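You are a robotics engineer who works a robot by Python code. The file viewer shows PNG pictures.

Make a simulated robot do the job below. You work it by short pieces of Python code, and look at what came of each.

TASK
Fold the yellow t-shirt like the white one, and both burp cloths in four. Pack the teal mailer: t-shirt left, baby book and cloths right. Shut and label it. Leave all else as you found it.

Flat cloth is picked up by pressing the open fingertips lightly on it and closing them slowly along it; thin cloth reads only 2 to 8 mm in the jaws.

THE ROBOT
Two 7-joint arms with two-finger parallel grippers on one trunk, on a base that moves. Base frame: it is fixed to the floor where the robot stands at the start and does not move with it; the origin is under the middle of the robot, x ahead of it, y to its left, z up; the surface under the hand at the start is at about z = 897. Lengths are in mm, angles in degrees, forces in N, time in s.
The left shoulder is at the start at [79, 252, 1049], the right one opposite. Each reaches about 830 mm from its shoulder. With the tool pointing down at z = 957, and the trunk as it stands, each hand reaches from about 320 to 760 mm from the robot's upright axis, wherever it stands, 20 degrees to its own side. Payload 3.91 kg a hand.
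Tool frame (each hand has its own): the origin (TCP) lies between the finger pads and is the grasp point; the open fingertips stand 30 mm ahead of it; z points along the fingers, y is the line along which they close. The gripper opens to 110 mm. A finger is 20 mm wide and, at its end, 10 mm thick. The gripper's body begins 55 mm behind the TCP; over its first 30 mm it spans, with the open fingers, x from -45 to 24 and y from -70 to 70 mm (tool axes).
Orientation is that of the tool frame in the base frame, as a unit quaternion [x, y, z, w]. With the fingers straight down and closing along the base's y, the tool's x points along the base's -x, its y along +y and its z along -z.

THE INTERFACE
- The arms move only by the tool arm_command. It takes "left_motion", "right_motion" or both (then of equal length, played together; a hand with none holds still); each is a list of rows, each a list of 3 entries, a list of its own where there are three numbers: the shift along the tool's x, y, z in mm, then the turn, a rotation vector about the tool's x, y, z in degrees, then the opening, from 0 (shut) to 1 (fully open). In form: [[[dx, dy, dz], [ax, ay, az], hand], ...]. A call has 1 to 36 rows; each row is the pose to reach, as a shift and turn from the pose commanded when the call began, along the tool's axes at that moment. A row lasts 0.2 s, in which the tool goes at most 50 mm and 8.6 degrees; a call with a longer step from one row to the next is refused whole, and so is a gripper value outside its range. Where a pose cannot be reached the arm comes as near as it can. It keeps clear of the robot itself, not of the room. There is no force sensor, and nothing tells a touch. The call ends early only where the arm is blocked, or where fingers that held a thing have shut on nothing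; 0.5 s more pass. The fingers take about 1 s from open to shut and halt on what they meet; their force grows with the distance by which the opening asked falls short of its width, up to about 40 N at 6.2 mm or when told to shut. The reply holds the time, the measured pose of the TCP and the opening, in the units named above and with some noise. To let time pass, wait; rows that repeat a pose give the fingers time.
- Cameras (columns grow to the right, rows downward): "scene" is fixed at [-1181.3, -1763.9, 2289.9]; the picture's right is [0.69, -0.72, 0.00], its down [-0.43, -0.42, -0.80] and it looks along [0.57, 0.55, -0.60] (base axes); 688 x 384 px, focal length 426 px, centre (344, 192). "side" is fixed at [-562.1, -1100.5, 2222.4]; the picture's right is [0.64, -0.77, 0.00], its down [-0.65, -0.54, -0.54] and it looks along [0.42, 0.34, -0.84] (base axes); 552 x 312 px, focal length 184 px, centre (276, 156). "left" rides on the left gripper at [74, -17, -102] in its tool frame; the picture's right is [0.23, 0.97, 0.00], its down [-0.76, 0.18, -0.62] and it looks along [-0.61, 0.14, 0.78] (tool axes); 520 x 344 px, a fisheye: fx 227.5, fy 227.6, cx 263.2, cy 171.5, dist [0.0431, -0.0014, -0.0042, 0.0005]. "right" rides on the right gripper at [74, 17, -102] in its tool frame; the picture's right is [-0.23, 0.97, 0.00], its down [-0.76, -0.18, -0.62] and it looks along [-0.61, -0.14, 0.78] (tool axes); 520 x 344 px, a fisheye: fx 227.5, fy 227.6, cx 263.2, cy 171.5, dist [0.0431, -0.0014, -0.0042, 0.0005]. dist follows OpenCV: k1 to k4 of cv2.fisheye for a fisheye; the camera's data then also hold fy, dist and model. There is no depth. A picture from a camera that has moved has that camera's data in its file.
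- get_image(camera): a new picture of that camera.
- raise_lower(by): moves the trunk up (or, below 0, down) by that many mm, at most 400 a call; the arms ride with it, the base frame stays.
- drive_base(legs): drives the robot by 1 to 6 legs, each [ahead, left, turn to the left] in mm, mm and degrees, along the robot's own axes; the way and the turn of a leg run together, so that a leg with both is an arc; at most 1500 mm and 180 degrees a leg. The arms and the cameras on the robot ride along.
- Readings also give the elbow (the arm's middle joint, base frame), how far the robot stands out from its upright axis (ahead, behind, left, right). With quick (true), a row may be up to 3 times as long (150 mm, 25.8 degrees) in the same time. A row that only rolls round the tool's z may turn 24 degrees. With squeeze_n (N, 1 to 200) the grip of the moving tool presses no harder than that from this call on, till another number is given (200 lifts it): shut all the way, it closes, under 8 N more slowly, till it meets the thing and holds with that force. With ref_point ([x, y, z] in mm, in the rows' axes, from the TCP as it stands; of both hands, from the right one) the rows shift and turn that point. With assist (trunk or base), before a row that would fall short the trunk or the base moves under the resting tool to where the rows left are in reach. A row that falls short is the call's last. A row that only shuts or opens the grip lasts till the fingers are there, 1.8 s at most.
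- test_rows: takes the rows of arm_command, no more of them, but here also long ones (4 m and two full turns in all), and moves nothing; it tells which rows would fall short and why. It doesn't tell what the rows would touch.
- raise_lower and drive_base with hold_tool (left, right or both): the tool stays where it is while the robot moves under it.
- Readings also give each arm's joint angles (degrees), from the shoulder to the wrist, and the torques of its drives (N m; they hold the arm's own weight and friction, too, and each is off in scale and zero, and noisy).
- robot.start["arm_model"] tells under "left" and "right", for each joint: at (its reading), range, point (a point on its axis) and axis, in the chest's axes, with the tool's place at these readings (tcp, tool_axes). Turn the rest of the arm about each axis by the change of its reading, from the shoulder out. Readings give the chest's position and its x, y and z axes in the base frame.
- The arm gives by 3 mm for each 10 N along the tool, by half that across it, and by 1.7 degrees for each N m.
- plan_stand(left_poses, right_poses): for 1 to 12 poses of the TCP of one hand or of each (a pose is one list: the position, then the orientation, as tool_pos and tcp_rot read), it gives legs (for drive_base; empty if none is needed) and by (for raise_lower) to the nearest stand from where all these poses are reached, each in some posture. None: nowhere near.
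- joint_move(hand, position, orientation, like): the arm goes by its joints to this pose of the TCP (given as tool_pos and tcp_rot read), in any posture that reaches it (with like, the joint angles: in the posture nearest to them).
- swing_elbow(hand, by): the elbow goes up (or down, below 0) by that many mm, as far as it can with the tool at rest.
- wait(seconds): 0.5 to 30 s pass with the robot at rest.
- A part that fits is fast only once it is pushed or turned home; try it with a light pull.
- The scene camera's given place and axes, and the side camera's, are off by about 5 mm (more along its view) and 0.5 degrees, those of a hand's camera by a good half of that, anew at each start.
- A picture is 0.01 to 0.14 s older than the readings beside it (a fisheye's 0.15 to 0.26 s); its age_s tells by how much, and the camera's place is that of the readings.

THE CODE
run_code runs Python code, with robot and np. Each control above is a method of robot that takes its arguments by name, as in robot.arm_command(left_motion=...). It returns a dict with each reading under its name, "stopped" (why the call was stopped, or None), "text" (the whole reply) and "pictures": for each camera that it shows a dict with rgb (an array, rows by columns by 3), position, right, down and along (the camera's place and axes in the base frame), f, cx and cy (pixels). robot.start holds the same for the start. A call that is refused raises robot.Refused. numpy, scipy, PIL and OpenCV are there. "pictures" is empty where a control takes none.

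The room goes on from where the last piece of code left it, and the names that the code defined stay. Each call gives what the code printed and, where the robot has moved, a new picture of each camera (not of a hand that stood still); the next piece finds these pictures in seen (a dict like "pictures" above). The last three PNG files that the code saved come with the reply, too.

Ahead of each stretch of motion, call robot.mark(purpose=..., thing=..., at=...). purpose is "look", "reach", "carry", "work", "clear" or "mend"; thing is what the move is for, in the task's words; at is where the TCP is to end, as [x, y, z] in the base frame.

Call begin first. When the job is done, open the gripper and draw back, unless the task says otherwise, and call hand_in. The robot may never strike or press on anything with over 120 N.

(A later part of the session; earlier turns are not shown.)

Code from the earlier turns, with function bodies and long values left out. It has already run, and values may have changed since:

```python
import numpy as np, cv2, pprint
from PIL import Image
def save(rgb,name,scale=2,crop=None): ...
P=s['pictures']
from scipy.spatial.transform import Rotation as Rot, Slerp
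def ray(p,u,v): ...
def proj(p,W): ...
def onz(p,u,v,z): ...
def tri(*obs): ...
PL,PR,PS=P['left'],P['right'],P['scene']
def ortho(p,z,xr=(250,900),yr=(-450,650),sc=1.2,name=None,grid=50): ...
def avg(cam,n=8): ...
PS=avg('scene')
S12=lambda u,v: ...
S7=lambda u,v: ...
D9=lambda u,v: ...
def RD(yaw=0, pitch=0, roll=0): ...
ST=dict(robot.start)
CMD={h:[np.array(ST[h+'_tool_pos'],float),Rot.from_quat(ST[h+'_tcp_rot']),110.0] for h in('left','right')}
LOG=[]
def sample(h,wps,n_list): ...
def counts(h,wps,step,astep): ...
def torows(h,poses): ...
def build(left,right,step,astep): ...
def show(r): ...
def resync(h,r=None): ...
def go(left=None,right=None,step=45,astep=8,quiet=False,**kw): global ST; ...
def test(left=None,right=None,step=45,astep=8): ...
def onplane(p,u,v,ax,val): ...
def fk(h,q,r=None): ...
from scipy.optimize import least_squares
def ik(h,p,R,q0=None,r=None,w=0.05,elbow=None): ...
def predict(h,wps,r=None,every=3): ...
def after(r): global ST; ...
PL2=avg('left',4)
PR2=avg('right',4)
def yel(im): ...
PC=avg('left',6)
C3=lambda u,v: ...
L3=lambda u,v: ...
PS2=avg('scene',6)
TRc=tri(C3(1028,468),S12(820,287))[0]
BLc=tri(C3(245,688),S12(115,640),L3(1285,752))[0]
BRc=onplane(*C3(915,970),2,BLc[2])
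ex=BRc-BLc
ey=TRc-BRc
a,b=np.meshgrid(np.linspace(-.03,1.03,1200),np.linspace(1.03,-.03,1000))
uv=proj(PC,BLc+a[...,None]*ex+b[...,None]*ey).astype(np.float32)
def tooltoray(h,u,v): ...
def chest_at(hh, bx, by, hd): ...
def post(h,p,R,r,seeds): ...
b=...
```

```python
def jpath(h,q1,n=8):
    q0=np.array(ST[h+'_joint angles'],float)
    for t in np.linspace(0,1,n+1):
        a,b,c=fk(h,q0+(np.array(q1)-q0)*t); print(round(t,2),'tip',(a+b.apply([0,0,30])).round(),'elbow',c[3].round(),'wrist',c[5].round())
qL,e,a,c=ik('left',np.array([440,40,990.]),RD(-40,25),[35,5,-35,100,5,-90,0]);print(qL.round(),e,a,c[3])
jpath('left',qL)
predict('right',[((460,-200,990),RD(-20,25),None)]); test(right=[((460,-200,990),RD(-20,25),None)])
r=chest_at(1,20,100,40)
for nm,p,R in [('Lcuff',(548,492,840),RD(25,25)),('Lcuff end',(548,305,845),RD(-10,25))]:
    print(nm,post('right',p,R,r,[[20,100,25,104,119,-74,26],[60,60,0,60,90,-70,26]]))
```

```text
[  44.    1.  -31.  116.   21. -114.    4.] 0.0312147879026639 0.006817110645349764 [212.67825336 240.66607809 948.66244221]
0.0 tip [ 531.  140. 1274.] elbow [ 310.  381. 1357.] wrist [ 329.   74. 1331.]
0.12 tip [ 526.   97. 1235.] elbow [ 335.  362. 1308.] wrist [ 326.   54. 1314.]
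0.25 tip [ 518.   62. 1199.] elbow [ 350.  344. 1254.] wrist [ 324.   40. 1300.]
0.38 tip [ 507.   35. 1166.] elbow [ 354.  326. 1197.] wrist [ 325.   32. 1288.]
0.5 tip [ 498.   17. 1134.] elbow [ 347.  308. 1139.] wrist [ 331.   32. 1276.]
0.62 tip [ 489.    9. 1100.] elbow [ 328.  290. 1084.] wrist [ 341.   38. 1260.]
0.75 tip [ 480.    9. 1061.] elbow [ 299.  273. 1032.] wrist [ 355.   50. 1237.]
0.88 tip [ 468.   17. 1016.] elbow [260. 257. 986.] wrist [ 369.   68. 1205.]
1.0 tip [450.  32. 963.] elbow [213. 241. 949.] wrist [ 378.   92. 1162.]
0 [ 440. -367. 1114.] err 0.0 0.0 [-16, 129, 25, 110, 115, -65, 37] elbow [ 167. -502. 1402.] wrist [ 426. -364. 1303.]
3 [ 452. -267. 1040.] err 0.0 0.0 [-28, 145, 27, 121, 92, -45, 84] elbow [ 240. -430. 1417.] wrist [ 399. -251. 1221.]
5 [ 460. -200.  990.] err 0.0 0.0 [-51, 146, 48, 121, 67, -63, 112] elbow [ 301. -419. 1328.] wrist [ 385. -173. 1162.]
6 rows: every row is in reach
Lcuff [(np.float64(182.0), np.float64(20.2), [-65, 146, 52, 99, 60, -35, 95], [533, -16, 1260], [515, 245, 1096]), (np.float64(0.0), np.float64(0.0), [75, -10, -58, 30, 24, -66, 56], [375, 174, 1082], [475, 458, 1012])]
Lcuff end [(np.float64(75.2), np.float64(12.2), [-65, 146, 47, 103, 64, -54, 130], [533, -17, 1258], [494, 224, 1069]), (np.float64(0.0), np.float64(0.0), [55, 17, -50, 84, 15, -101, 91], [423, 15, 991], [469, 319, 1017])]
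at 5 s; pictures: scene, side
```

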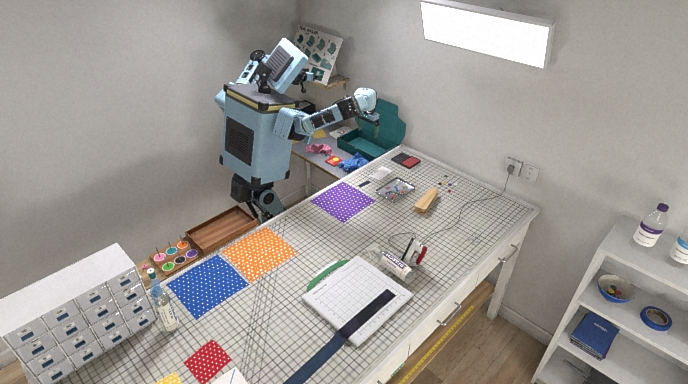

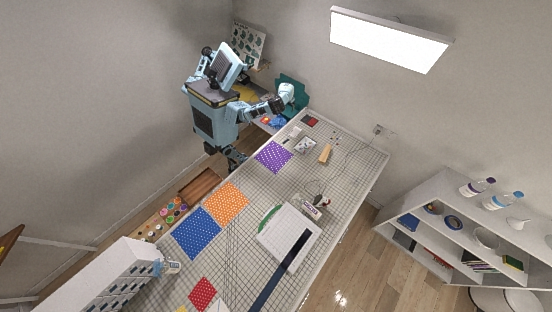

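```python
pLp,RLp=np.array([440,40,960.]),RD(-40,28)
qL,e,a,c=ik('left',pLp,RLp,[35,5,-35,100,5,-90,0]);print(qL.round(),e,a,c[3])
pRp,RRp=np.array([450,-210,975.]),RD(-10,25)
for s in ([45,30,-30,110,30,-100,50],[50,50,-50,110,50,-90,70]):
    qR,e,a,c=ik('right',pRp,RRp,s);print(qR.round(),e,a,c[3])
    jpath('right',qR)
```

```text
[  38.    1.  -30.  116.   17. -107.   -0.] 0.016514962117771717 0.0027226656479133397 [183.43346803 243.36267272 931.4478014 ]
[  46.   30.  -34.  124.   27. -112.   54.] 0.01230825621858406 0.002352578722062256 [ 205.63195246 -401.40957484  986.57074345]
0.0 tip [ 434. -400. 1109.] elbow [ 154. -512. 1397.] wrist [ 434. -400. 1329.]
0.12 tip [ 402. -472. 1082.] elbow [ 109. -551. 1354.] wrist [ 400. -461. 1302.]
0.25 tip [ 372. -512. 1039.] elbow [  76. -576. 1295.] wrist [ 372. -496. 1258.]
0.38 tip [ 354. -519.  988.] elbow [  60. -585. 1227.] wrist [ 356. -501. 1207.]
0.5 tip [ 354. -496.  940.] elbow [  61. -577. 1158.] wrist [ 353. -477. 1159.]
0.62 tip [ 372. -448.  906.] elbow [  80. -553. 1093.] wrist [ 361. -429. 1125.]
0.75 tip [ 402. -381.  893.] elbow [ 114. -515. 1040.] wrist [ 372. -360. 1110.]
0.88 tip [ 435. -300.  907.] elbow [ 158. -463. 1003.] wrist [ 378. -280. 1118.]
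1.0 tip [ 462. -212.  948.] elbow [ 206. -401.  987.] wrist [ 371. -196. 1147.]
[  61.   42.  -54.  124.   40. -102.   71.] 0.011912037148438017 0.004234639360394 [ 232.25701776 -457.80165863 1060.19377766]
0.0 tip [ 434. -400. 1109.] elbow [ 154. -512. 1397.] wrist [ 434. -400. 1329.]
0.12 tip [ 401. -472. 1087.] elbow [ 108. -547. 1363.] wrist [ 399. -462. 1306.]
0.25 tip [ 371. -510. 1047.] elbow [  75. -572. 1313.] wrist [ 371. -497. 1266.]
0.38 tip [ 354. -515.  998.] elbow [  60. -584. 1254.] wrist [ 355. -502. 1218.]
0.5 tip [ 354. -491.  952.] elbow [  64. -582. 1193.] wrist [ 354. -479. 1172.]
0.62 tip [ 373. -442.  919.] elbow [  88. -568. 1138.] wrist [ 364. -430. 1138.]
0.75 tip [ 402. -375.  905.] elbow [ 128. -542. 1094.] wrist [ 376. -361. 1123.]
0.88 tip [ 436. -297.  915.] elbow [ 178. -504. 1067.] wrist [ 381. -280. 1128.]
1.0 tip [ 462. -212.  948.] elbow [ 232. -458. 1060.] wrist [ 371. -196. 1147.]
at 5 s; pictures: none, as the robot has not moved
```

```python
pRp,RRp=np.array([470,-220,1060.]),RD(-10,28)
qR,e,a,c=ik('right',pRp,RRp,[70,45,-60,120,50,-100,70]);print(qR.round(),e,a,c[3])
q0=np.array(ST['right_joint angles'])
zmin=min((lambda o:(o[0]+o[1].apply([0,0,30]))[2])(fk('right',q0+(qR-q0)*t)) for t in np.linspace(0,1,30));print('zmin',zmin)
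def jm(h,p,R,like):
    global ST
    r=robot.joint_move(hand=h,position=[float(x) for x in p],orientation=[float(x) for x in R.as_quat()],like=[float(x) for x in like]); ST=r; LOG.append(r)
    CMD[h][0]=np.array(p,float);CMD[h][1]=R; show(r)
    if r['stopped']: print(r['text']); resync(h,r)
    return r
if zmin>960:
    robot.mark(purpose='reach',thing='yellow t-shirt hem',at=pLp.tolist())
    jm('left',pLp,RLp,qL)
    robot.mark(purpose='reach',thing='yellow t-shirt sleeve',at=pRp.tolist())
    jm('right',pRp,RRp,qR)
```

```text
[  76.   45.  -56.  124.   51. -105.   72.] 0.0051201971197593135 0.0009215508199165125 [ 261.14662388 -467.77000435 1121.20623842]
zmin 968.8120917607863
left [440.4, 39.4, 960.5] err [ 0.4 -0.6  0.5] ang 0.3 grip 110.0 elbow [277.8, 376.9, 1041.9] q [66, 27, -64, 116, 44, -86, 34]
right [434.6, -400.4, 1140.1] err [-1.5  0.1  1.5] ang 0.0 grip 110.0 elbow [154.1, -511.9, 1396.9] q [-14, 127, 25, 104, 119, -74, 26]
t 8.2 stopped None chest [10.4, -0.1, 1233.1] out [500.0, 280.0, 450.0, 590.0]
left [439.9, 40.2, 960.3] err [-0.1  0.2  0.3] ang 0.3 grip 110.0 elbow [277.0, 379.0, 1042.0] q [66, 27, -64, 116, 44, -86, 34]
right [470.1, -219.7, 1059.7] err [ 0.1  0.3 -0.3] ang 0.2 grip 110.0 elbow [260.9, -464.9, 1115.0] q [75, 44, -55, 124, 50, -106, 71]
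t 12.5 stopped None chest [10.2, -0.1, 1233.3] out [500.0, 280.0, 450.0, 540.0]
at 12 s; pictures: scene, right, left, side
```

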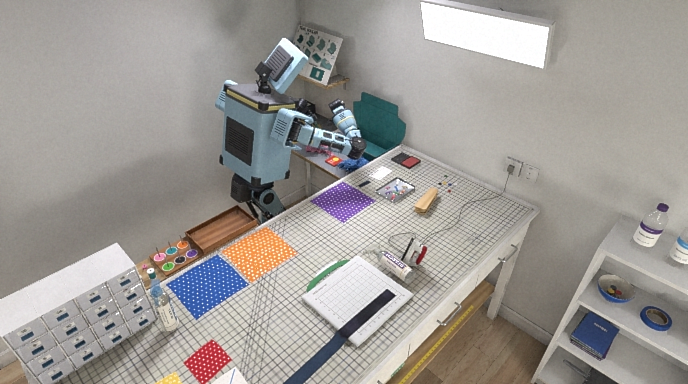

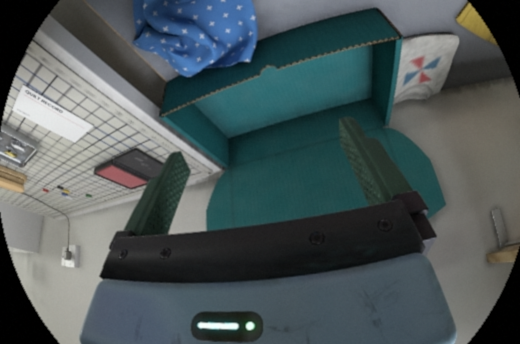

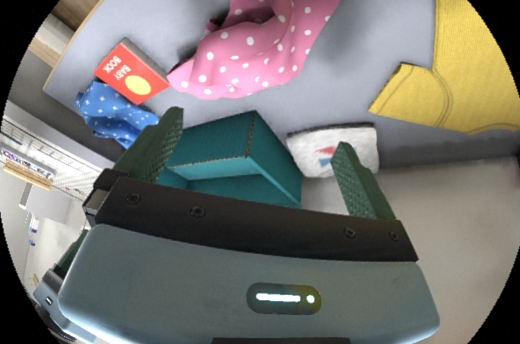

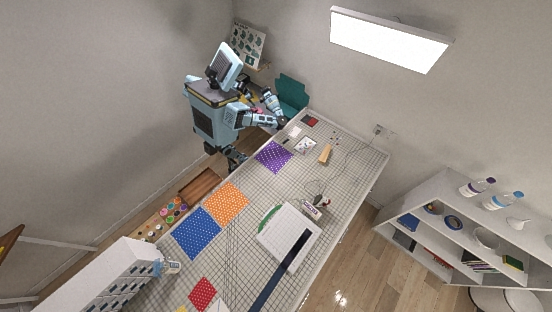

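```python
PL3=avg('left',4);PR3=avg('right',4)
def view(p,name,sc=2.5,crop=None):
    im=p['rgb'][::-1,::-1]
    save(np.ascontiguousarray(im),name,sc,crop)
def V(p,u,v,sc=2.5,crop=(0,0)):
    return (p,519-(crop[0]+(u+.5)/sc-.5),343-(crop[1]+(v+.5)/sc-.5))
view(PL3,'a.png');view(PR3,'b.png')
robot.mark(purpose='reach',thing='yellow t-shirt hem',at=pLp.tolist())
r=robot.swing_elbow(hand='left',by=-110);ST=r;show(r);print(r['text'][:300])
```

```text
left [439.7, 40.1, 960.1] err [-0.3  0.1  0.1] ang 0.4 grip 110.0 elbow [188.8, 253.1, 933.9] q [39, 3, -31, 116, 19, -106, 2]
right [469.9, -220.1, 1060.0] err [-0.1 -0.1  0. ] ang 0.2 grip 110.0 elbow [260.9, -464.9, 1115.0] q [75, 44, -55, 124, 50, -106, 71]
t 13.9 stopped None chest [10.0, -0.4, 1233.3] out [500.0, 280.0, 320.0, 540.0]
t: 13.9
left_tool_pos: [439.7, 40.1, 960.1]
left_tcp_rot: [0.333, 0.912, -0.085, 0.225]
left_grip_width: 110.0
left_joint angles: [38.9, 2.8, -31.2, 116.3, 19.4, -106.3, 2.0]
left_joint torques: [12.72, -2.9, 1.53, 5.62, 0.06, 0.5, -0.02]
left_elbow: [188.8, 253.1, 933.9]
right_tool_pos: [469.9, -22
at 14 s; pictures: scene, side, a.png, b.png
```

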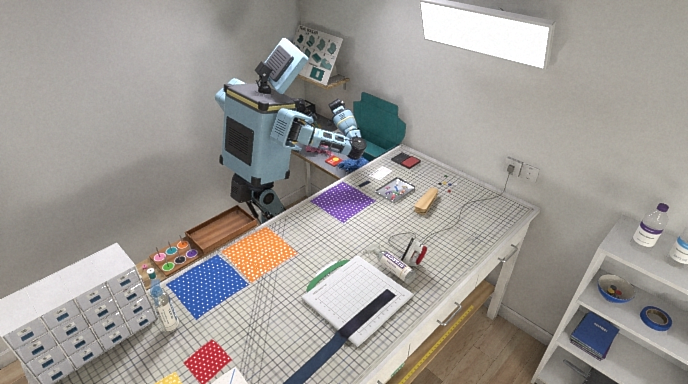

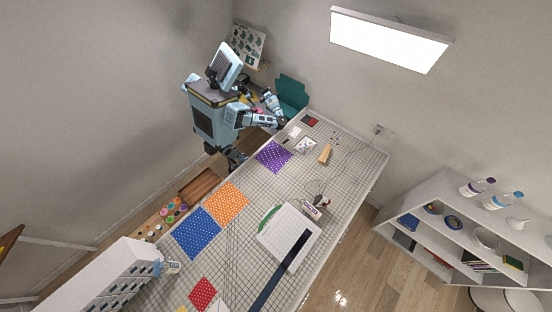

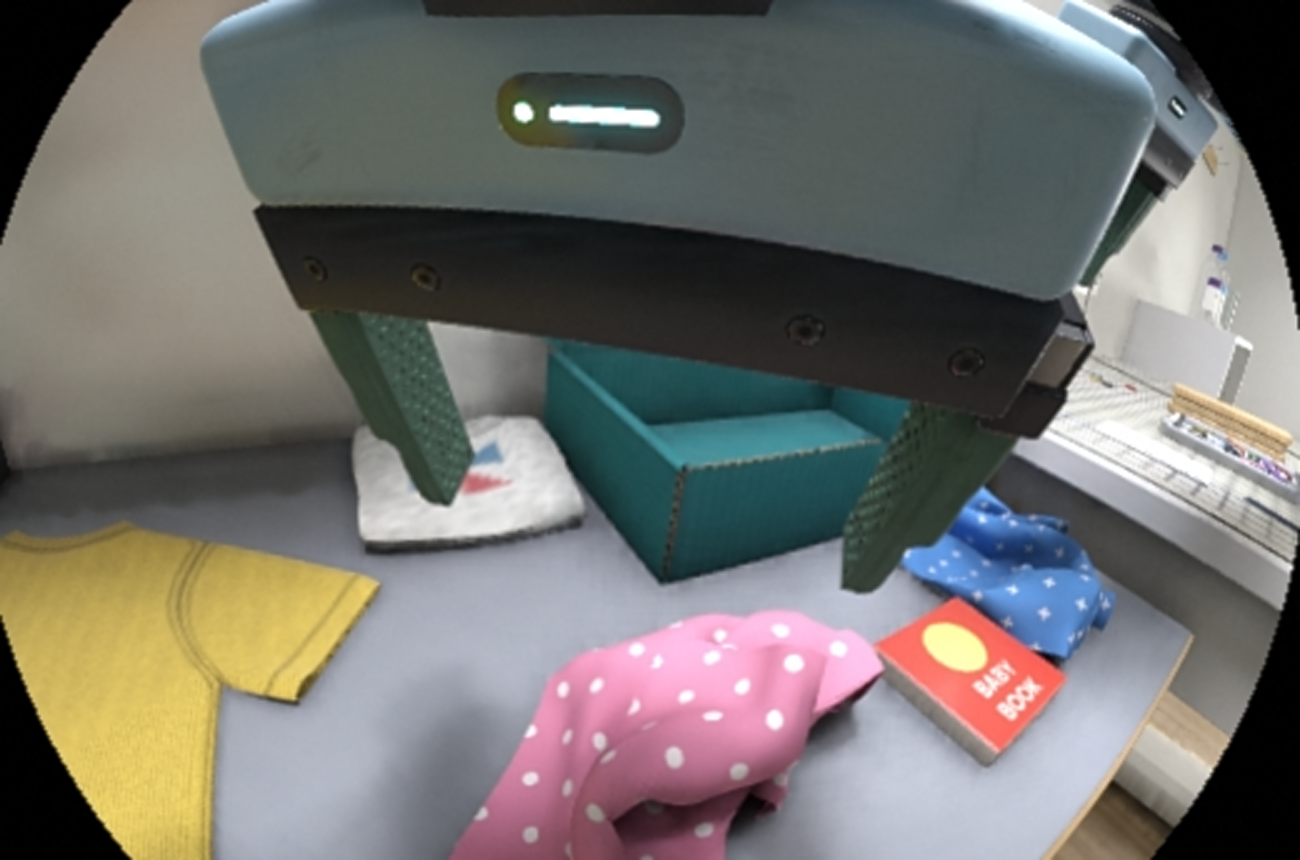

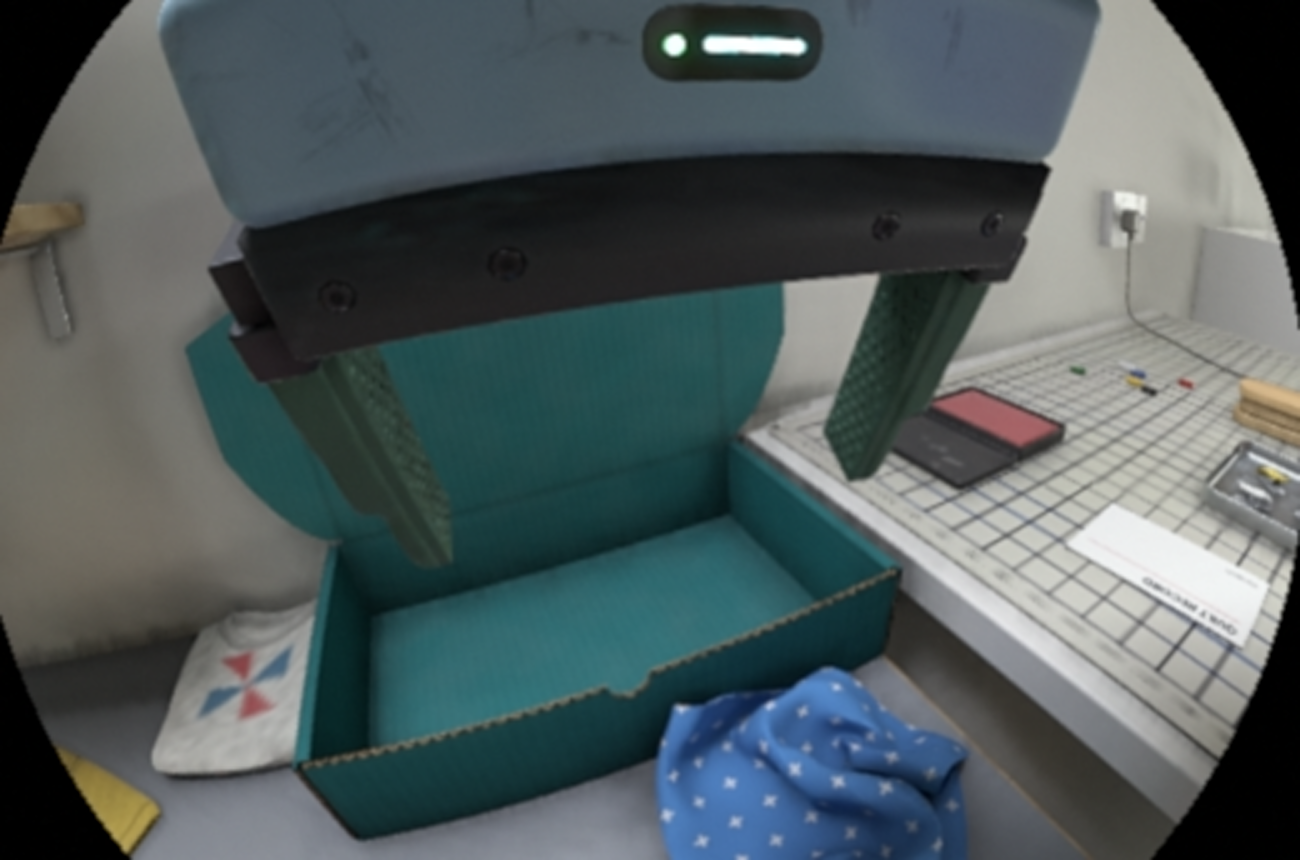

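```python
A=lambda p,u,v:(p,(u+.5)/2.5-.5,(v+.5)/2.5-.5)
print('box FL bottom',tri(V(PL3,664,583),A(PL,484,227),L3(462,200)), tri(V(PR3,360,838),A(PR,1218,325)))
print('box FL top',tri(V(PL3,685,467),L3(447,220)),tri(V(PR3,300,768),A(PR,1285,392)))
print('box FR top',tri(V(PR3,900,570),A(PR,733,498)),tri(A(PL,28,218),L3(25,177),V(PR3,900,570)))
print('box FR bottom',tri(V(PR3,886,656),A(PR,722,400)))
print('box in BL',tri(V(PR3,372,615),A(PR,1130,537)),'in BR',tri(V(PR3,730,515),V(PL3,832,408),L3(104,367)))
print('sleeve tip',tri(V(PL3,381,583),A(PL,698,333),L3(645,294)),tri(V(PR3,160,812),V(PL3,381,583)))
print('sleeve low',tri(V(PL3,297,700),A(PL,803,254),L3(733,222)))
print('book far left',tri(V(PL3,876,646),A(PL,388,56),L3(391,53)),'far right',tri(V(PL3,957,597),A(PL,263,56),L3(277,47)))
print('book near left',tri(V(PL3,997,754),A(PR,1199,27)),'near right',tri(V(PL3,1067,676),A(PR,1070,16)))
print('white fold corner',tri(V(PL3,364,543),A(PL,694,378),L3(642,333)))
print('table FR corner',onz(*V(PL3,1193,636),810).round())
ortho(PL3,811,(300,800),(-400,400),1.6,name='a.png');
```

```text
box FL bottom (array([546.9, -47.5, 812.6]), [2.4, 0.7, 1.7]) (array([543.7, -62.2, 838.4]), [2.0, 2.0])
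box FL top (array([540.9, -44. , 890.7]), [2.8, 2.8]) (array([548.2, -59.6, 903. ]), [0.8, 0.8])
box FR top (array([ 539.3, -390.6,  904. ]), [1.5, 1.5]) (array([ 544.3, -390.5,  885.6]), [6.1, 8.4, 14.4])
box FR bottom (array([ 535.8, -389.1,  836.8]), [0.9, 0.9])
box in BL (array([734.5, -75. , 845.2]), [0.6, 0.6]) in BR (array([ 747.5, -392. ,  812. ]), [14.8, 10.0, 8.3])
sleeve tip (array([589.9, 100.8, 817.5]), [2.3, 0.6, 1.9]) (array([599. , 100. , 816.3]), [5.6, 5.6])
sleeve low (array([518. , 148.4, 820.2]), [2.8, 0.9, 2.0])
book far left (array([ 446.6, -111.5,  825.1]), [2.7, 1.4, 2.0]) far right (array([ 449.4, -197.8,  821.4]), [2.3, 1.6, 2.0])
book near left (array([ 364.2, -109.8,  826.4]), [1.3, 1.3]) near right (array([ 365.8, -196.4,  824.2]), [1.5, 1.5])
white fold corner (array([620.5, 106.1, 823.5]), [2.3, 1.0, 1.5])
table FR corner [ 306. -364.  810.]
at 14 s; pictures: a.png
```

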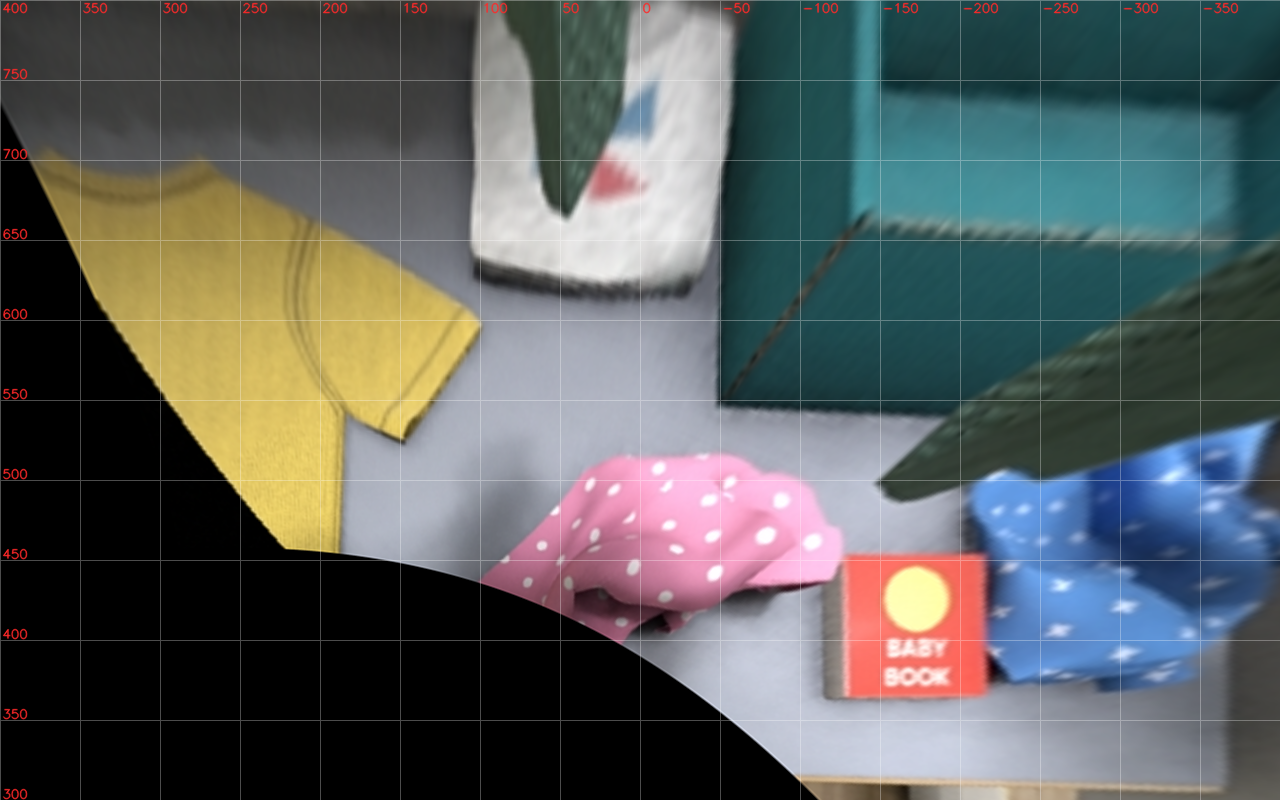

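```python
R2=lambda u,v:(PR2,u,v)
Image.fromarray(cv2.resize(PR2['rgb'][0:300,240:520],None,fx=4,fy=4,interpolation=cv2.INTER_CUBIC)).save('a.png')
```

```text
at 14 s; pictures: a.png
```

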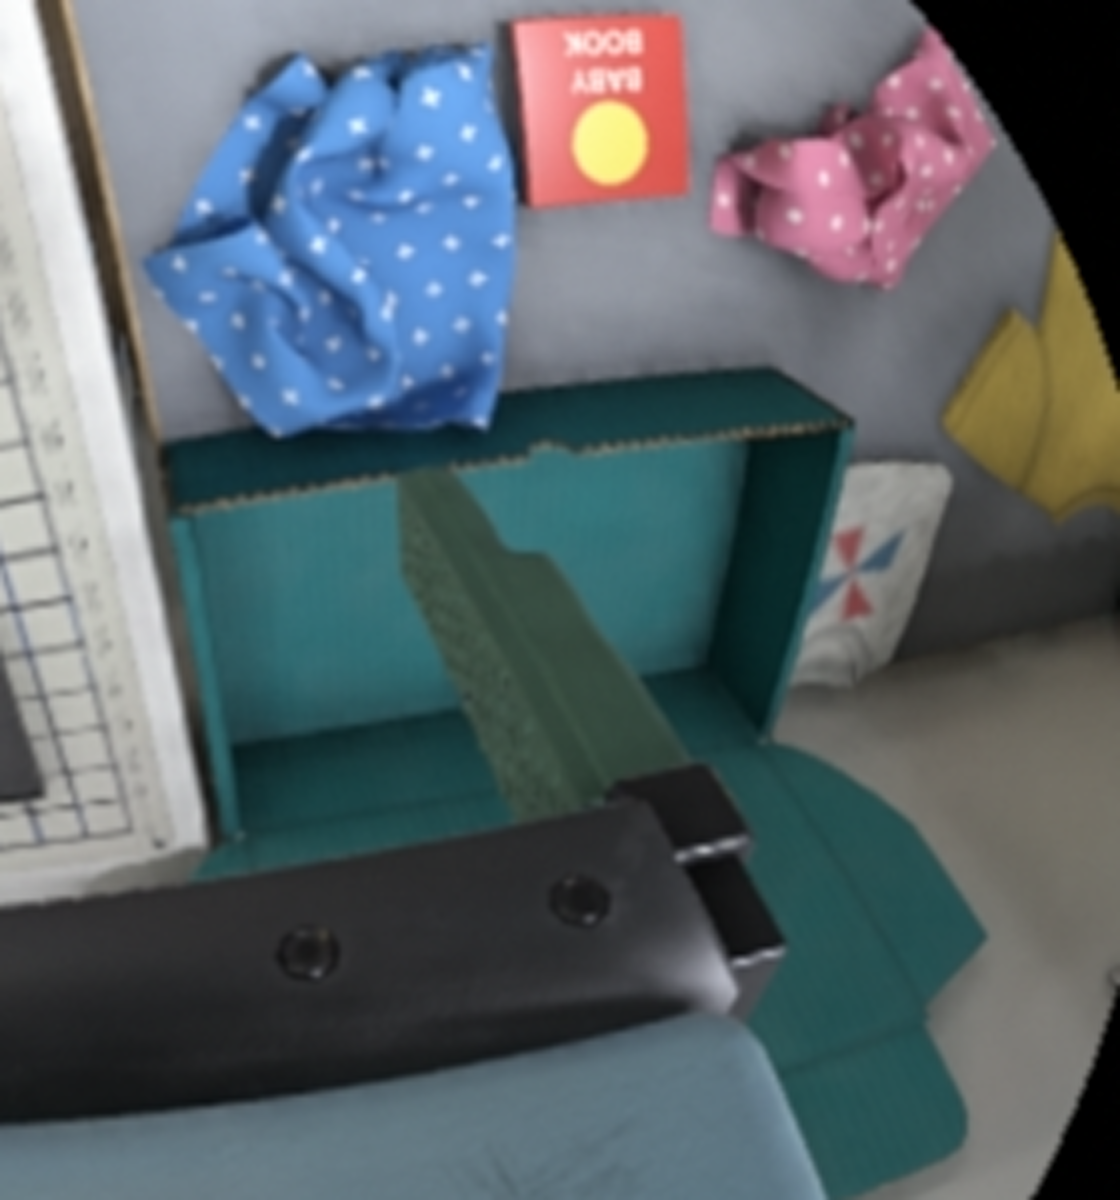

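```python
R4=lambda u,v:(PR2,240+(u+.5)/4-.5,(v+.5)/4-.5)
OB={
'boxFLb':[V(PL3,664,583),A(PL,484,227),L3(462,200),V(PR3,360,838),A(PR,1218,325),R4(775,368)],
'boxFLt':[V(PL3,685,467),L3(447,220),V(PR3,300,768),A(PR,1285,392),R4(853,423)],
'boxFRt':[V(PR3,900,570),A(PR,731,499),A(PL,28,218),L3(25,177),R4(170,514)],
'boxFRb':[V(PR3,886,656),A(PR,722,400),R4(163,446),A(PL,95,181),L3(72,153)],
'inBL':[V(PR3,372,615),A(PR,1130,537),R4(708,668)],
'inBR':[V(PR3,730,515),V(PL3,832,408),L3(104,367),A(PL,146,391)],
'slv':[V(PL3,381,583),A(PL,698,333),L3(645,294),V(PR3,160,812),R4(943,420)],
'slv2':[V(PL3,297,700),A(PL,803,254),L3(733,222),R4(1016,307)],
'bFL':[V(PL3,876,646),A(PL,388,56),L3(391,53),A(PR,1190,187),R4(690,194)],
'bFR':[V(PL3,957,597),A(PL,263,56),L3(277,47),A(PR,1070,195),R4(530,206)],
'bNL':[V(PL3,997,754),A(PR,1199,27),R4(680,15)],
'bNR':[V(PL3,1067,676),A(PR,1070,16),R4(513,20)],
'pin':[A(PL,578,436),L3(541,388),R4(851,574),V(PR3,247,688)],
'pinkc':[A(PL,804,83),L3(729,79),R4(996,143)],
'wingL':[R4(987,936),V(PR3,186,349)],
'collarR':[V(PL3,127,522),L3(795,437),R4(1057,523)],
}
pics=[PL,PL2,PL3,PR,PR2,PR3]; pid={id(p):i for i,p in enumerate(pics)}
def adj(p,rv,tv,fs=0,prv=np.zeros(3),ptv=np.zeros(3)):
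    q=dict(p); M=np.stack([p['right'],p['down'],p['along']],1); M2=Rot.from_rotvec(np.radians(prv)).as_matrix()@M@Rot.from_rotvec(np.radians(rv)).as_matrix()
    q['right'],q['down'],q['along']=M2.T; q['position']=p['position']+M@tv+ptv; q['f']=p['f']*(1+fs); 
    if 'fy' in p:q['fy']=p['fy']*(1+fs)
    return q
names=list(OB); X0=np.array([tri(*OB[n])[0] for n in names])
def res(x,sf=0.01):
    cam=x[:14].reshape(2,7); pp=x[14:50].reshape(6,6); X=x[50:].reshape(-1,3)
    Q=[adj(p,cam[i//3,:3],cam[i//3,3:6],cam[i//3,6],pp[i,:3],pp[i,3:]) for i,p in enumerate(pics)]
    e=[(cam[:,:3]/0.3).ravel(),(cam[:,3:6]/2.5).ravel(),cam[:,6]/sf,(pp[:,:3]/0.3).ravel(),(pp[:,3:]/2).ravel()]
    for n,Xi in zip(names,X):
        for p,u,v in OB[n]: e.append((proj(Q[pid[id(p)]],Xi)-[u,v])/0.6)
    return np.concatenate(e)
s=least_squares(res,np.r_[np.zeros(50),X0.ravel()],loss='soft_l1')
print(s.cost,np.sqrt(np.mean(res(s.x)[50:]**2))*0.6)
print(s.x[:14].reshape(2,7).round(3));print(s.x[14:50].reshape(6,6).round(2))
for n,Xi in zip(names,s.x[50:].reshape(-1,3)): print(n,Xi.round(1))
```

```text
35.85590560186871 0.4952183583256491
[[-1.400e-01 -3.900e-02 -2.050e-01 -8.380e-01  2.384e+00 -2.628e+00
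  -1.000e-02]
 [ 1.470e-01 -1.430e-01 -5.000e-02  9.750e-01 -6.912e+00  1.200e-01
   3.000e-03]]
[[-0.17  0.11 -0.06 -0.36 -0.24  0.19]
 [ 0.05  0.06  0.01 -0.04 -2.69  1.62]
 [-0.56 -0.25  0.17  1.66  0.76  0.43]
 [-0.17 -0.04 -0.1   1.02 -0.24 -0.59]
 [-0.08  0.09  0.   -0.22 -0.36 -1.67]
 [ 0.11  0.09  0.11 -2.56  3.38 -0.03]]
boxFLb [546.3 -50.3 820. ]
boxFLt [547.1 -51.5 892.4]
boxFRt [ 540.8 -391.1  890.9]
boxFRb [ 538.1 -389.4  820.8]
inBL [744.6 -65.1 827.7]
inBR [ 741.4 -386.7  821.8]
slv [590.1  99.1 821.5]
slv2 [516.3 146.3 825. ]
bFL [ 446.6 -117.   829.2]
bFR [ 448.2 -202.4  828.9]
bNL [ 362.6 -118.1  827.3]
bNR [ 363.7 -203.9  828.8]
pin [685.3  34.4 833.2]
pinkc [417.4 114.5 818.7]
wingL [ 750.7   -2.3 1064.4]
collarR [684.5 266.6 822.1]
at 14 s; pictures: none, as the robot has not moved
```

```python
def tile(items,name,sc=8,hw=22):
    ims=[]
    for p,u,v in items:
        im=cv2.resize(p['rgb'][v-hw:v+hw,u-hw:u+hw],None,fx=sc,fy=sc,interpolation=cv2.INTER_CUBIC)
        im=np.clip((im/255.)**0.7*255,0,255).astype(np.uint8).copy()
        c=int((hw+.5)*sc); cv2.drawMarker(im,(c,c),(255,0,0),cv2.MARKER_CROSS,14,1); cv2.putText(im,f'{u},{v}',(3,14),0,.5,(255,255,0),1); ims.append(im)
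    rows=[np.hstack(ims[i:i+4]) for i in range(0,len(ims),4)]
    Image.fromarray(np.vstack(rows)).save(name)
tile([(PL2,133,199),(PL2,198,212),(PL2,349,232),(PL2,394,236),(PR2,123,254),(PR2,165,253),(PR2,317,238),(PR2,385,225),
      (PC,180,110),(PL3,341,144),(PR3,178,154),(PR2,344,120)],'a.png')
```

```text
at 14 s; pictures: a.png
```

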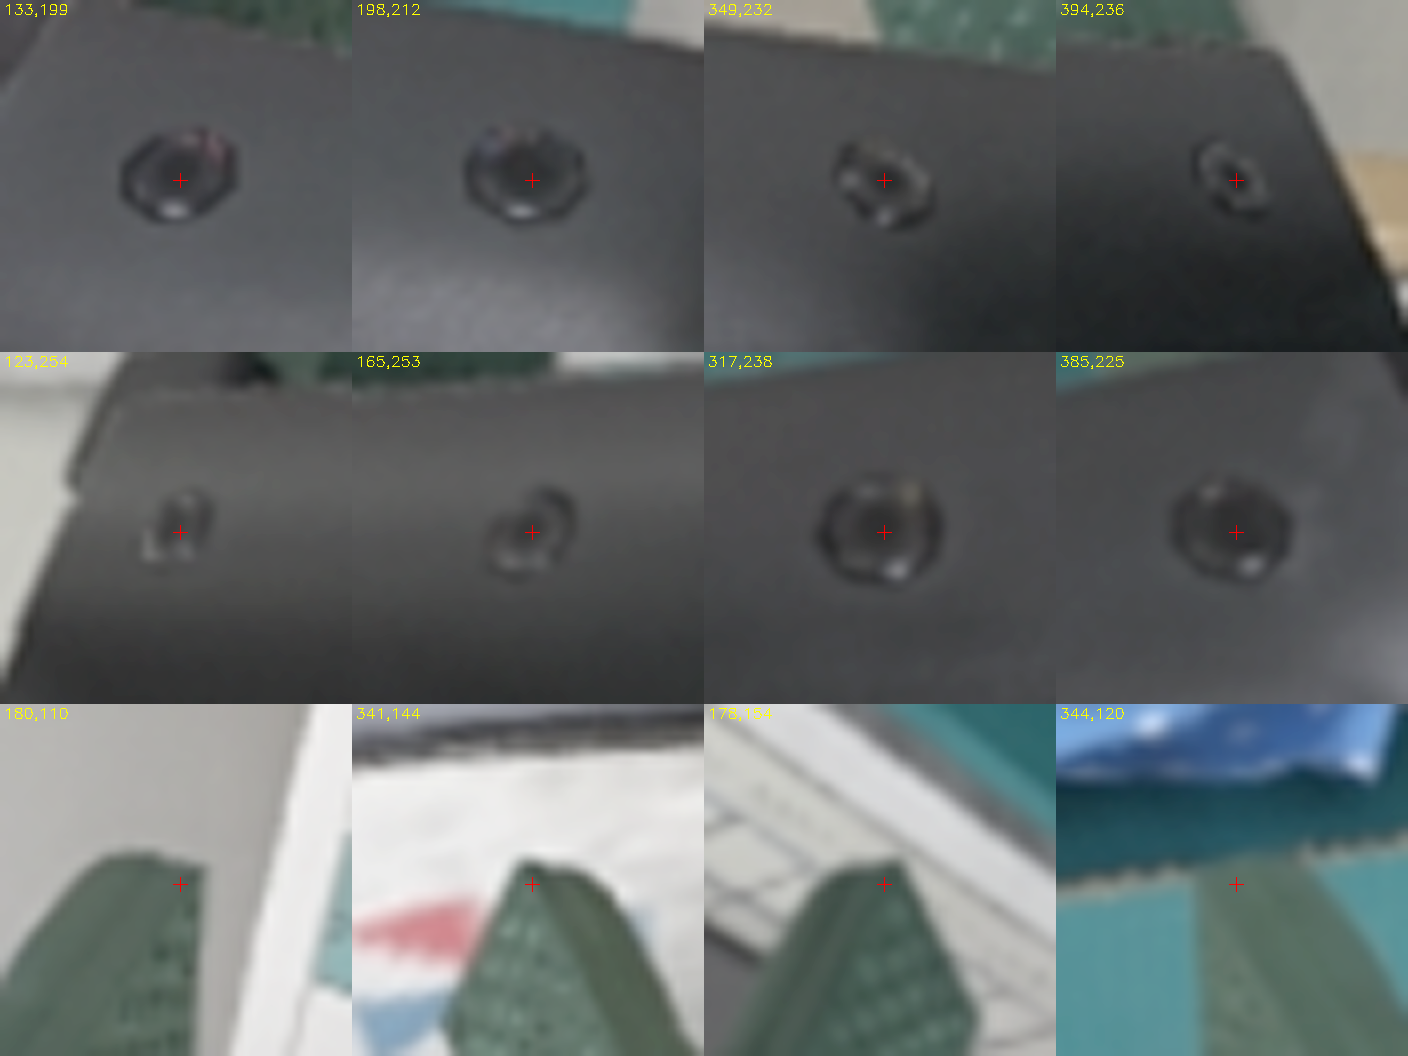

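```python
def intool(h):
    p=dict(P[h]); r=robot.start; R=Rot.from_quat(r[h+'_tcp_rot']).inv()
    p['position']=R.apply(p['position']-np.array(r[h+'_tool_pos']))
    for k in('right','down','along'): p[k]=R.apply(p[k])
    return p
CT={h:intool(h) for h in('left','right')}
def res2(x):
    e=[res(x[:-6])]; bx,bz,b1,b2,hw,tz=x[-6:]; cam=x[:14].reshape(2,7)
    B=[[bx,-b1,bz],[bx,-b2,bz],[bx,b2,bz],[bx,b1,bz]]
    for i,(h,bo,tp) in enumerate([('left',[(133,198.4),(197.4,211.2),(349,232.4),(393.5,235.7)],[([hw,-55,tz],(183,108)),([hw,55,tz],(339.8,141)),([-hw,55,tz],(330,161))]),
                                  ('right',[(123,253),(165,253),(316.5,237.6),(384.4,224.6)],[([hw,-55,tz],(180,151)),([-hw,-55,tz],(189.7,170.6)),([hw,55,tz],(339,117.5))])]):
        q=adj(CT[h],cam[i,:3],cam[i,3:6],cam[i,6])
        e.append(((proj(q,B)-bo)/0.5).ravel())
        for X,uv in tp: e.append((proj(q,X)-uv)/0.6)
    e.append([(hw-10)/0.5,(tz-30)/0.5])
    return np.concatenate(e)
s2=least_squares(res2,np.r_[s.x,15,-50,48,24,10,30],loss='soft_l1')
print(s2.cost,s2.x[-6:].round(1),res2(s2.x)[-30:].round(1))
CAL=dict(zip(('left','right'),s2.x[:14].reshape(2,7))); print(CAL)
print(s2.x[14:50].reshape(6,6).round(2))
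for n,Xi in zip(names,s2.x[50:-6].reshape(-1,3)): print(n,Xi.round(1))
def cal(p,h): c=CAL[h]; return adj(p,c[:3],c[3:6],c[6])
def cam(h,n=3): return cal(avg(h,n),h)
```

```text
42.76403501732462 [ 22.6 -62.4  44.4  24.3   9.2  30. ] [-0.  -0.5 -0.2  0.2  0.2 -0.1 -0.4  0.3  1.1  0.1  0.2 -0.3  0.1  0.1
 -0.6  2.   0.4  0.2 -0.1 -0.2 -0.3 -0.7 -0.4 -0.8  0.7  0.1  0.9  0.7
 -1.5 -0.1]
{'left': array([-0.17030353,  0.2223243 , -0.07197434, -0.66196172,  0.47810205,
       -1.32121407, -0.01451533]), 'right': array([ 5.70861019e-02, -2.89224528e-01, -2.69966903e-01,  3.05248048e+00,
       -7.21759554e+00, -6.13604605e-01, -1.54604129e-05])}
[[-0.41  0.05  0.03 -0.12 -0.11  0.62]
 [-0.08 -0.02  0.09  0.32 -3.64  1.72]
 [-0.89 -0.2   0.11  0.86  0.84  1.27]
 [-0.15 -0.   -0.2   0.88 -0.45 -0.98]
 [-0.04  0.11 -0.07 -0.21 -0.15 -2.53]
 [ 0.15  0.1   0.13 -2.6   3.11 -0.54]]
boxFLb [544.9 -49.6 820. ]
boxFLt [545.8 -50.6 892.3]
boxFRt [ 539.7 -389.8  891.7]
boxFRb [ 536.9 -388.4  821.8]
inBL [743.1 -64.2 827.6]
inBR [ 739.7 -385.3  822.8]
slv [588.6  99.7 821. ]
slv2 [514.6 146.6 824.6]
bFL [ 445.5 -116.4  829.3]
bFR [ 447.2 -201.7  829.3]
bNL [ 361.7 -117.5  827.5]
bNR [ 362.8 -203.2  829.1]
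pin [683.8  35.3 832.9]
pinkc [415.8 114.6 818.7]
wingL [ 7.4940e+02 -5.0000e-01  1.0639e+03]
collarR [683.2 268.3 820.9]
at 14 s; pictures: none, as the robot has not moved
```

```python
PS3=avg('scene',6);PD3=avg('side',6)
save(PS3['rgb'],'a.png',8,(210,130,370,250)); save(PD3['rgb'],'b.png',10,(170,100,290,200))
print(onplane(PS,308,170,0,345),onplane(PS,308,170,0,765),onplane(PS,308,190,0,765))
```

```text
[345.  38. 696.] [765. 533. 257.] [765. 550.  37.]
at 14 s; pictures: a.png, b.png
```

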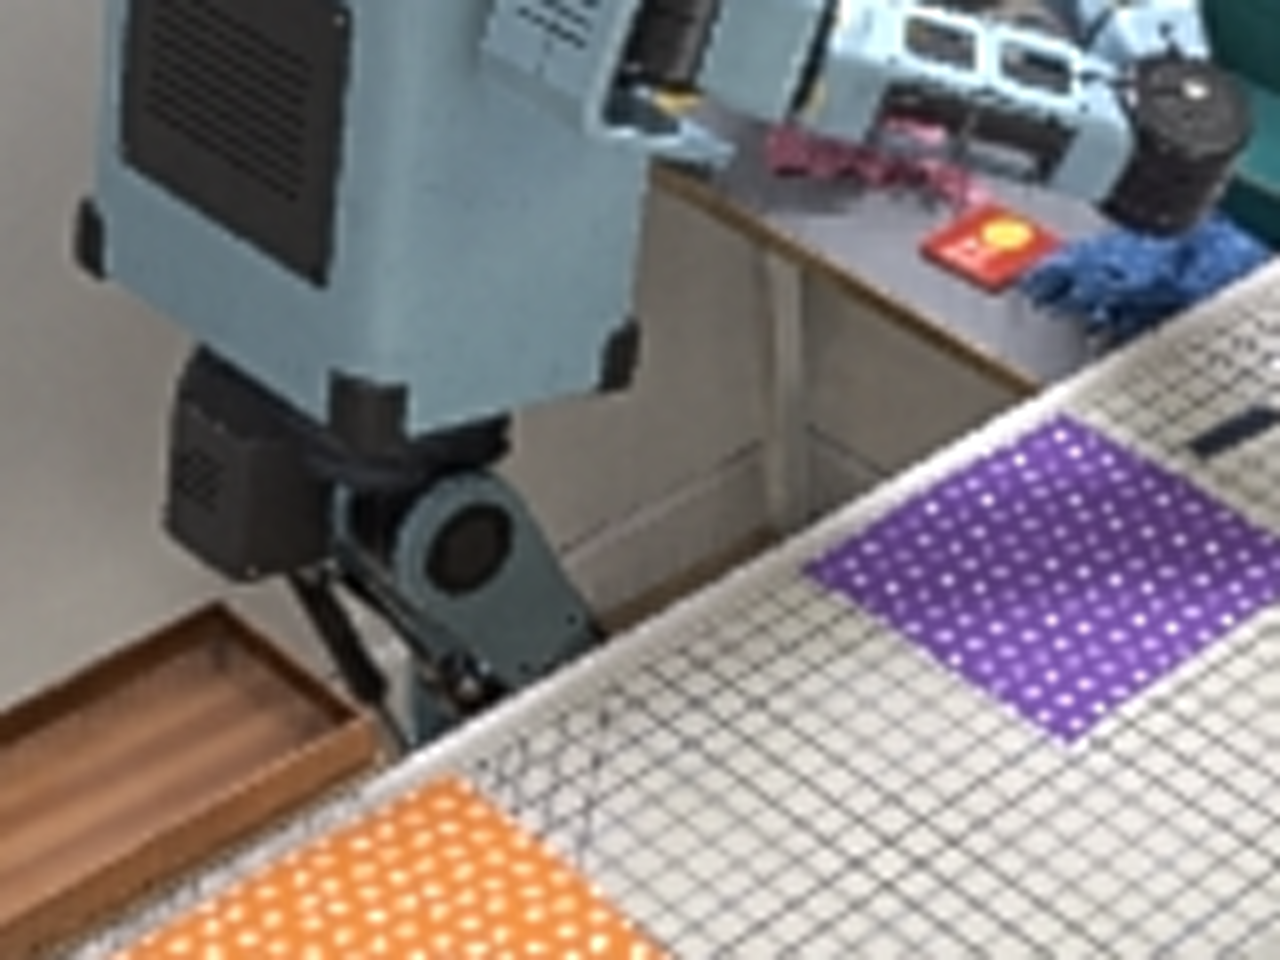

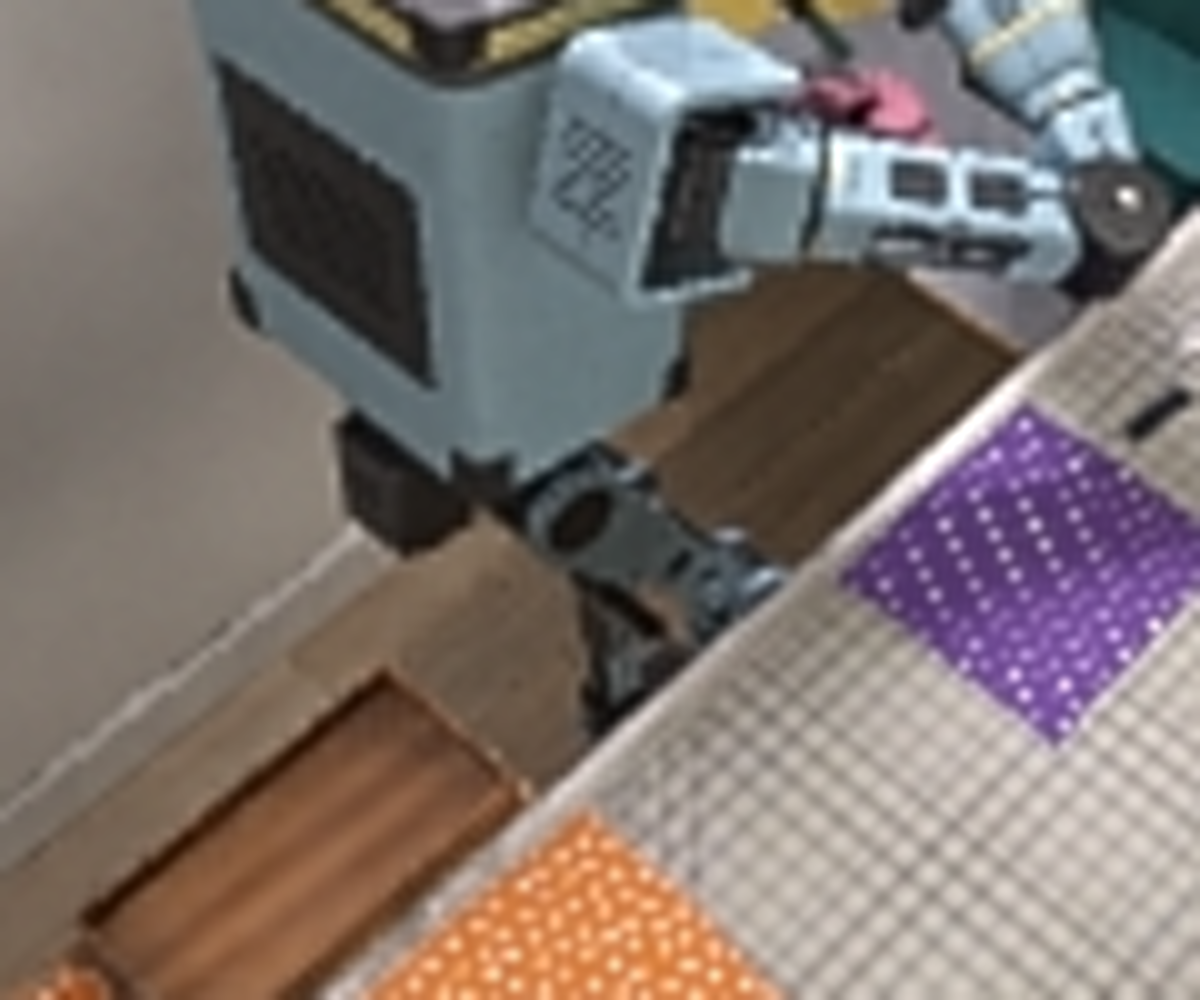

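```python
robot.mark(purpose='reach',thing='yellow t-shirt',at=[325,404,960])
after(robot.drive_base(legs=[[54,70,42]]))
```

```text
left [318.0, 412.2, 959.9] err [0. 0. 0.] ang 0.0 grip 110.0 elbow [-10.9, 397.0, 935.1] q [39, 3, -31, 116, 19, -106, 2]
right [518.0, 243.2, 1059.9] err [0. 0. 0.] ang 0.0 grip 110.0 elbow [532.9, -77.8, 1114.9] q [75, 44, -55, 124, 50, -106, 71]
t 16.4 stopped None chest [32.0, 89.0, 1233.6] out [500.0, 280.0, 320.0, 540.0]
[[0.7051, 0.6613, -0.2559], [-0.6841, 0.7294, 0.0001], [0.1868, 0.175, 0.9667]] [-482.0, 33.0] [24.9, 81.9, 43.4]
at 16 s; pictures: scene, right, left, side
```

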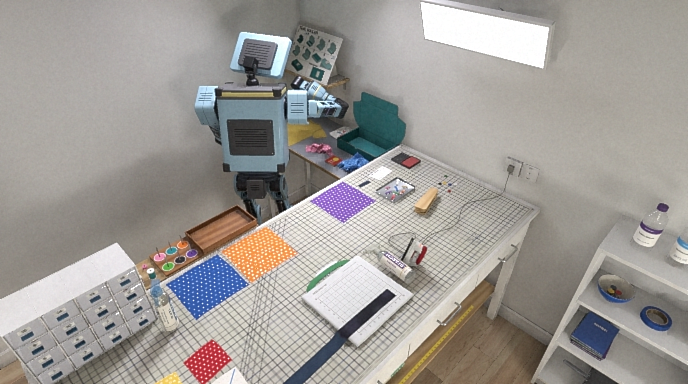

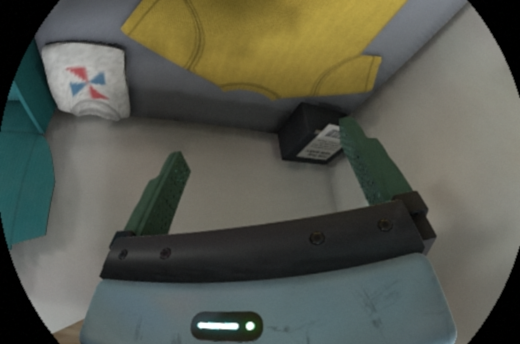

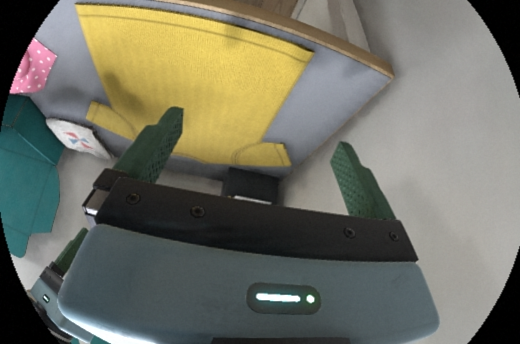

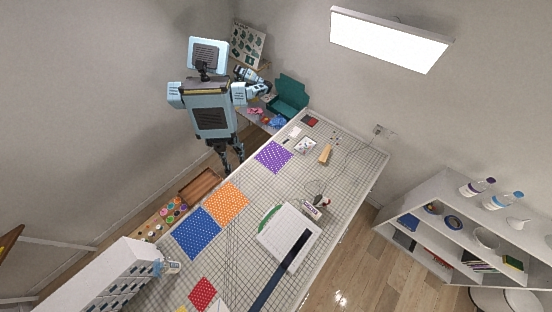

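```python
QL=cam('left');QR=cam('right')
ortho(QL,820,(280,720),(70,600),2.3,name='a.png',grid=25);ortho(QR,820,(400,840),(70,600),2.3,name='b.png',grid=25);
CL2=cal(PL2,'left');CL1=cal(PL,'left')
ortho(CL1,820,(280,720),(70,600),2.3,name='c.png',grid=25);
for z in range(808,830,2):
    a=ortho(QL,z,(300,450),(100,540),1,grid=0);b=ortho(CL2,z,(300,450),(100,540),1,grid=0)
    print(z,(yel(a)^yel(b))[:,:300].sum(),yel(a)[50].sum(),yel(b)[50].sum(),end='; ')
```

```text
808 3041 276 277; 810 2580 273 276; 812 2161 270 275; 814 1901 268 273; 816 1777 265 273; 818 1979 263 271; 820 2160 261 270; 822 2378 258 270; 824 2611 254 268; 826 2780 252 267; 828 3020 250 267;
at 16 s; pictures: a.png, b.png, c.png
```

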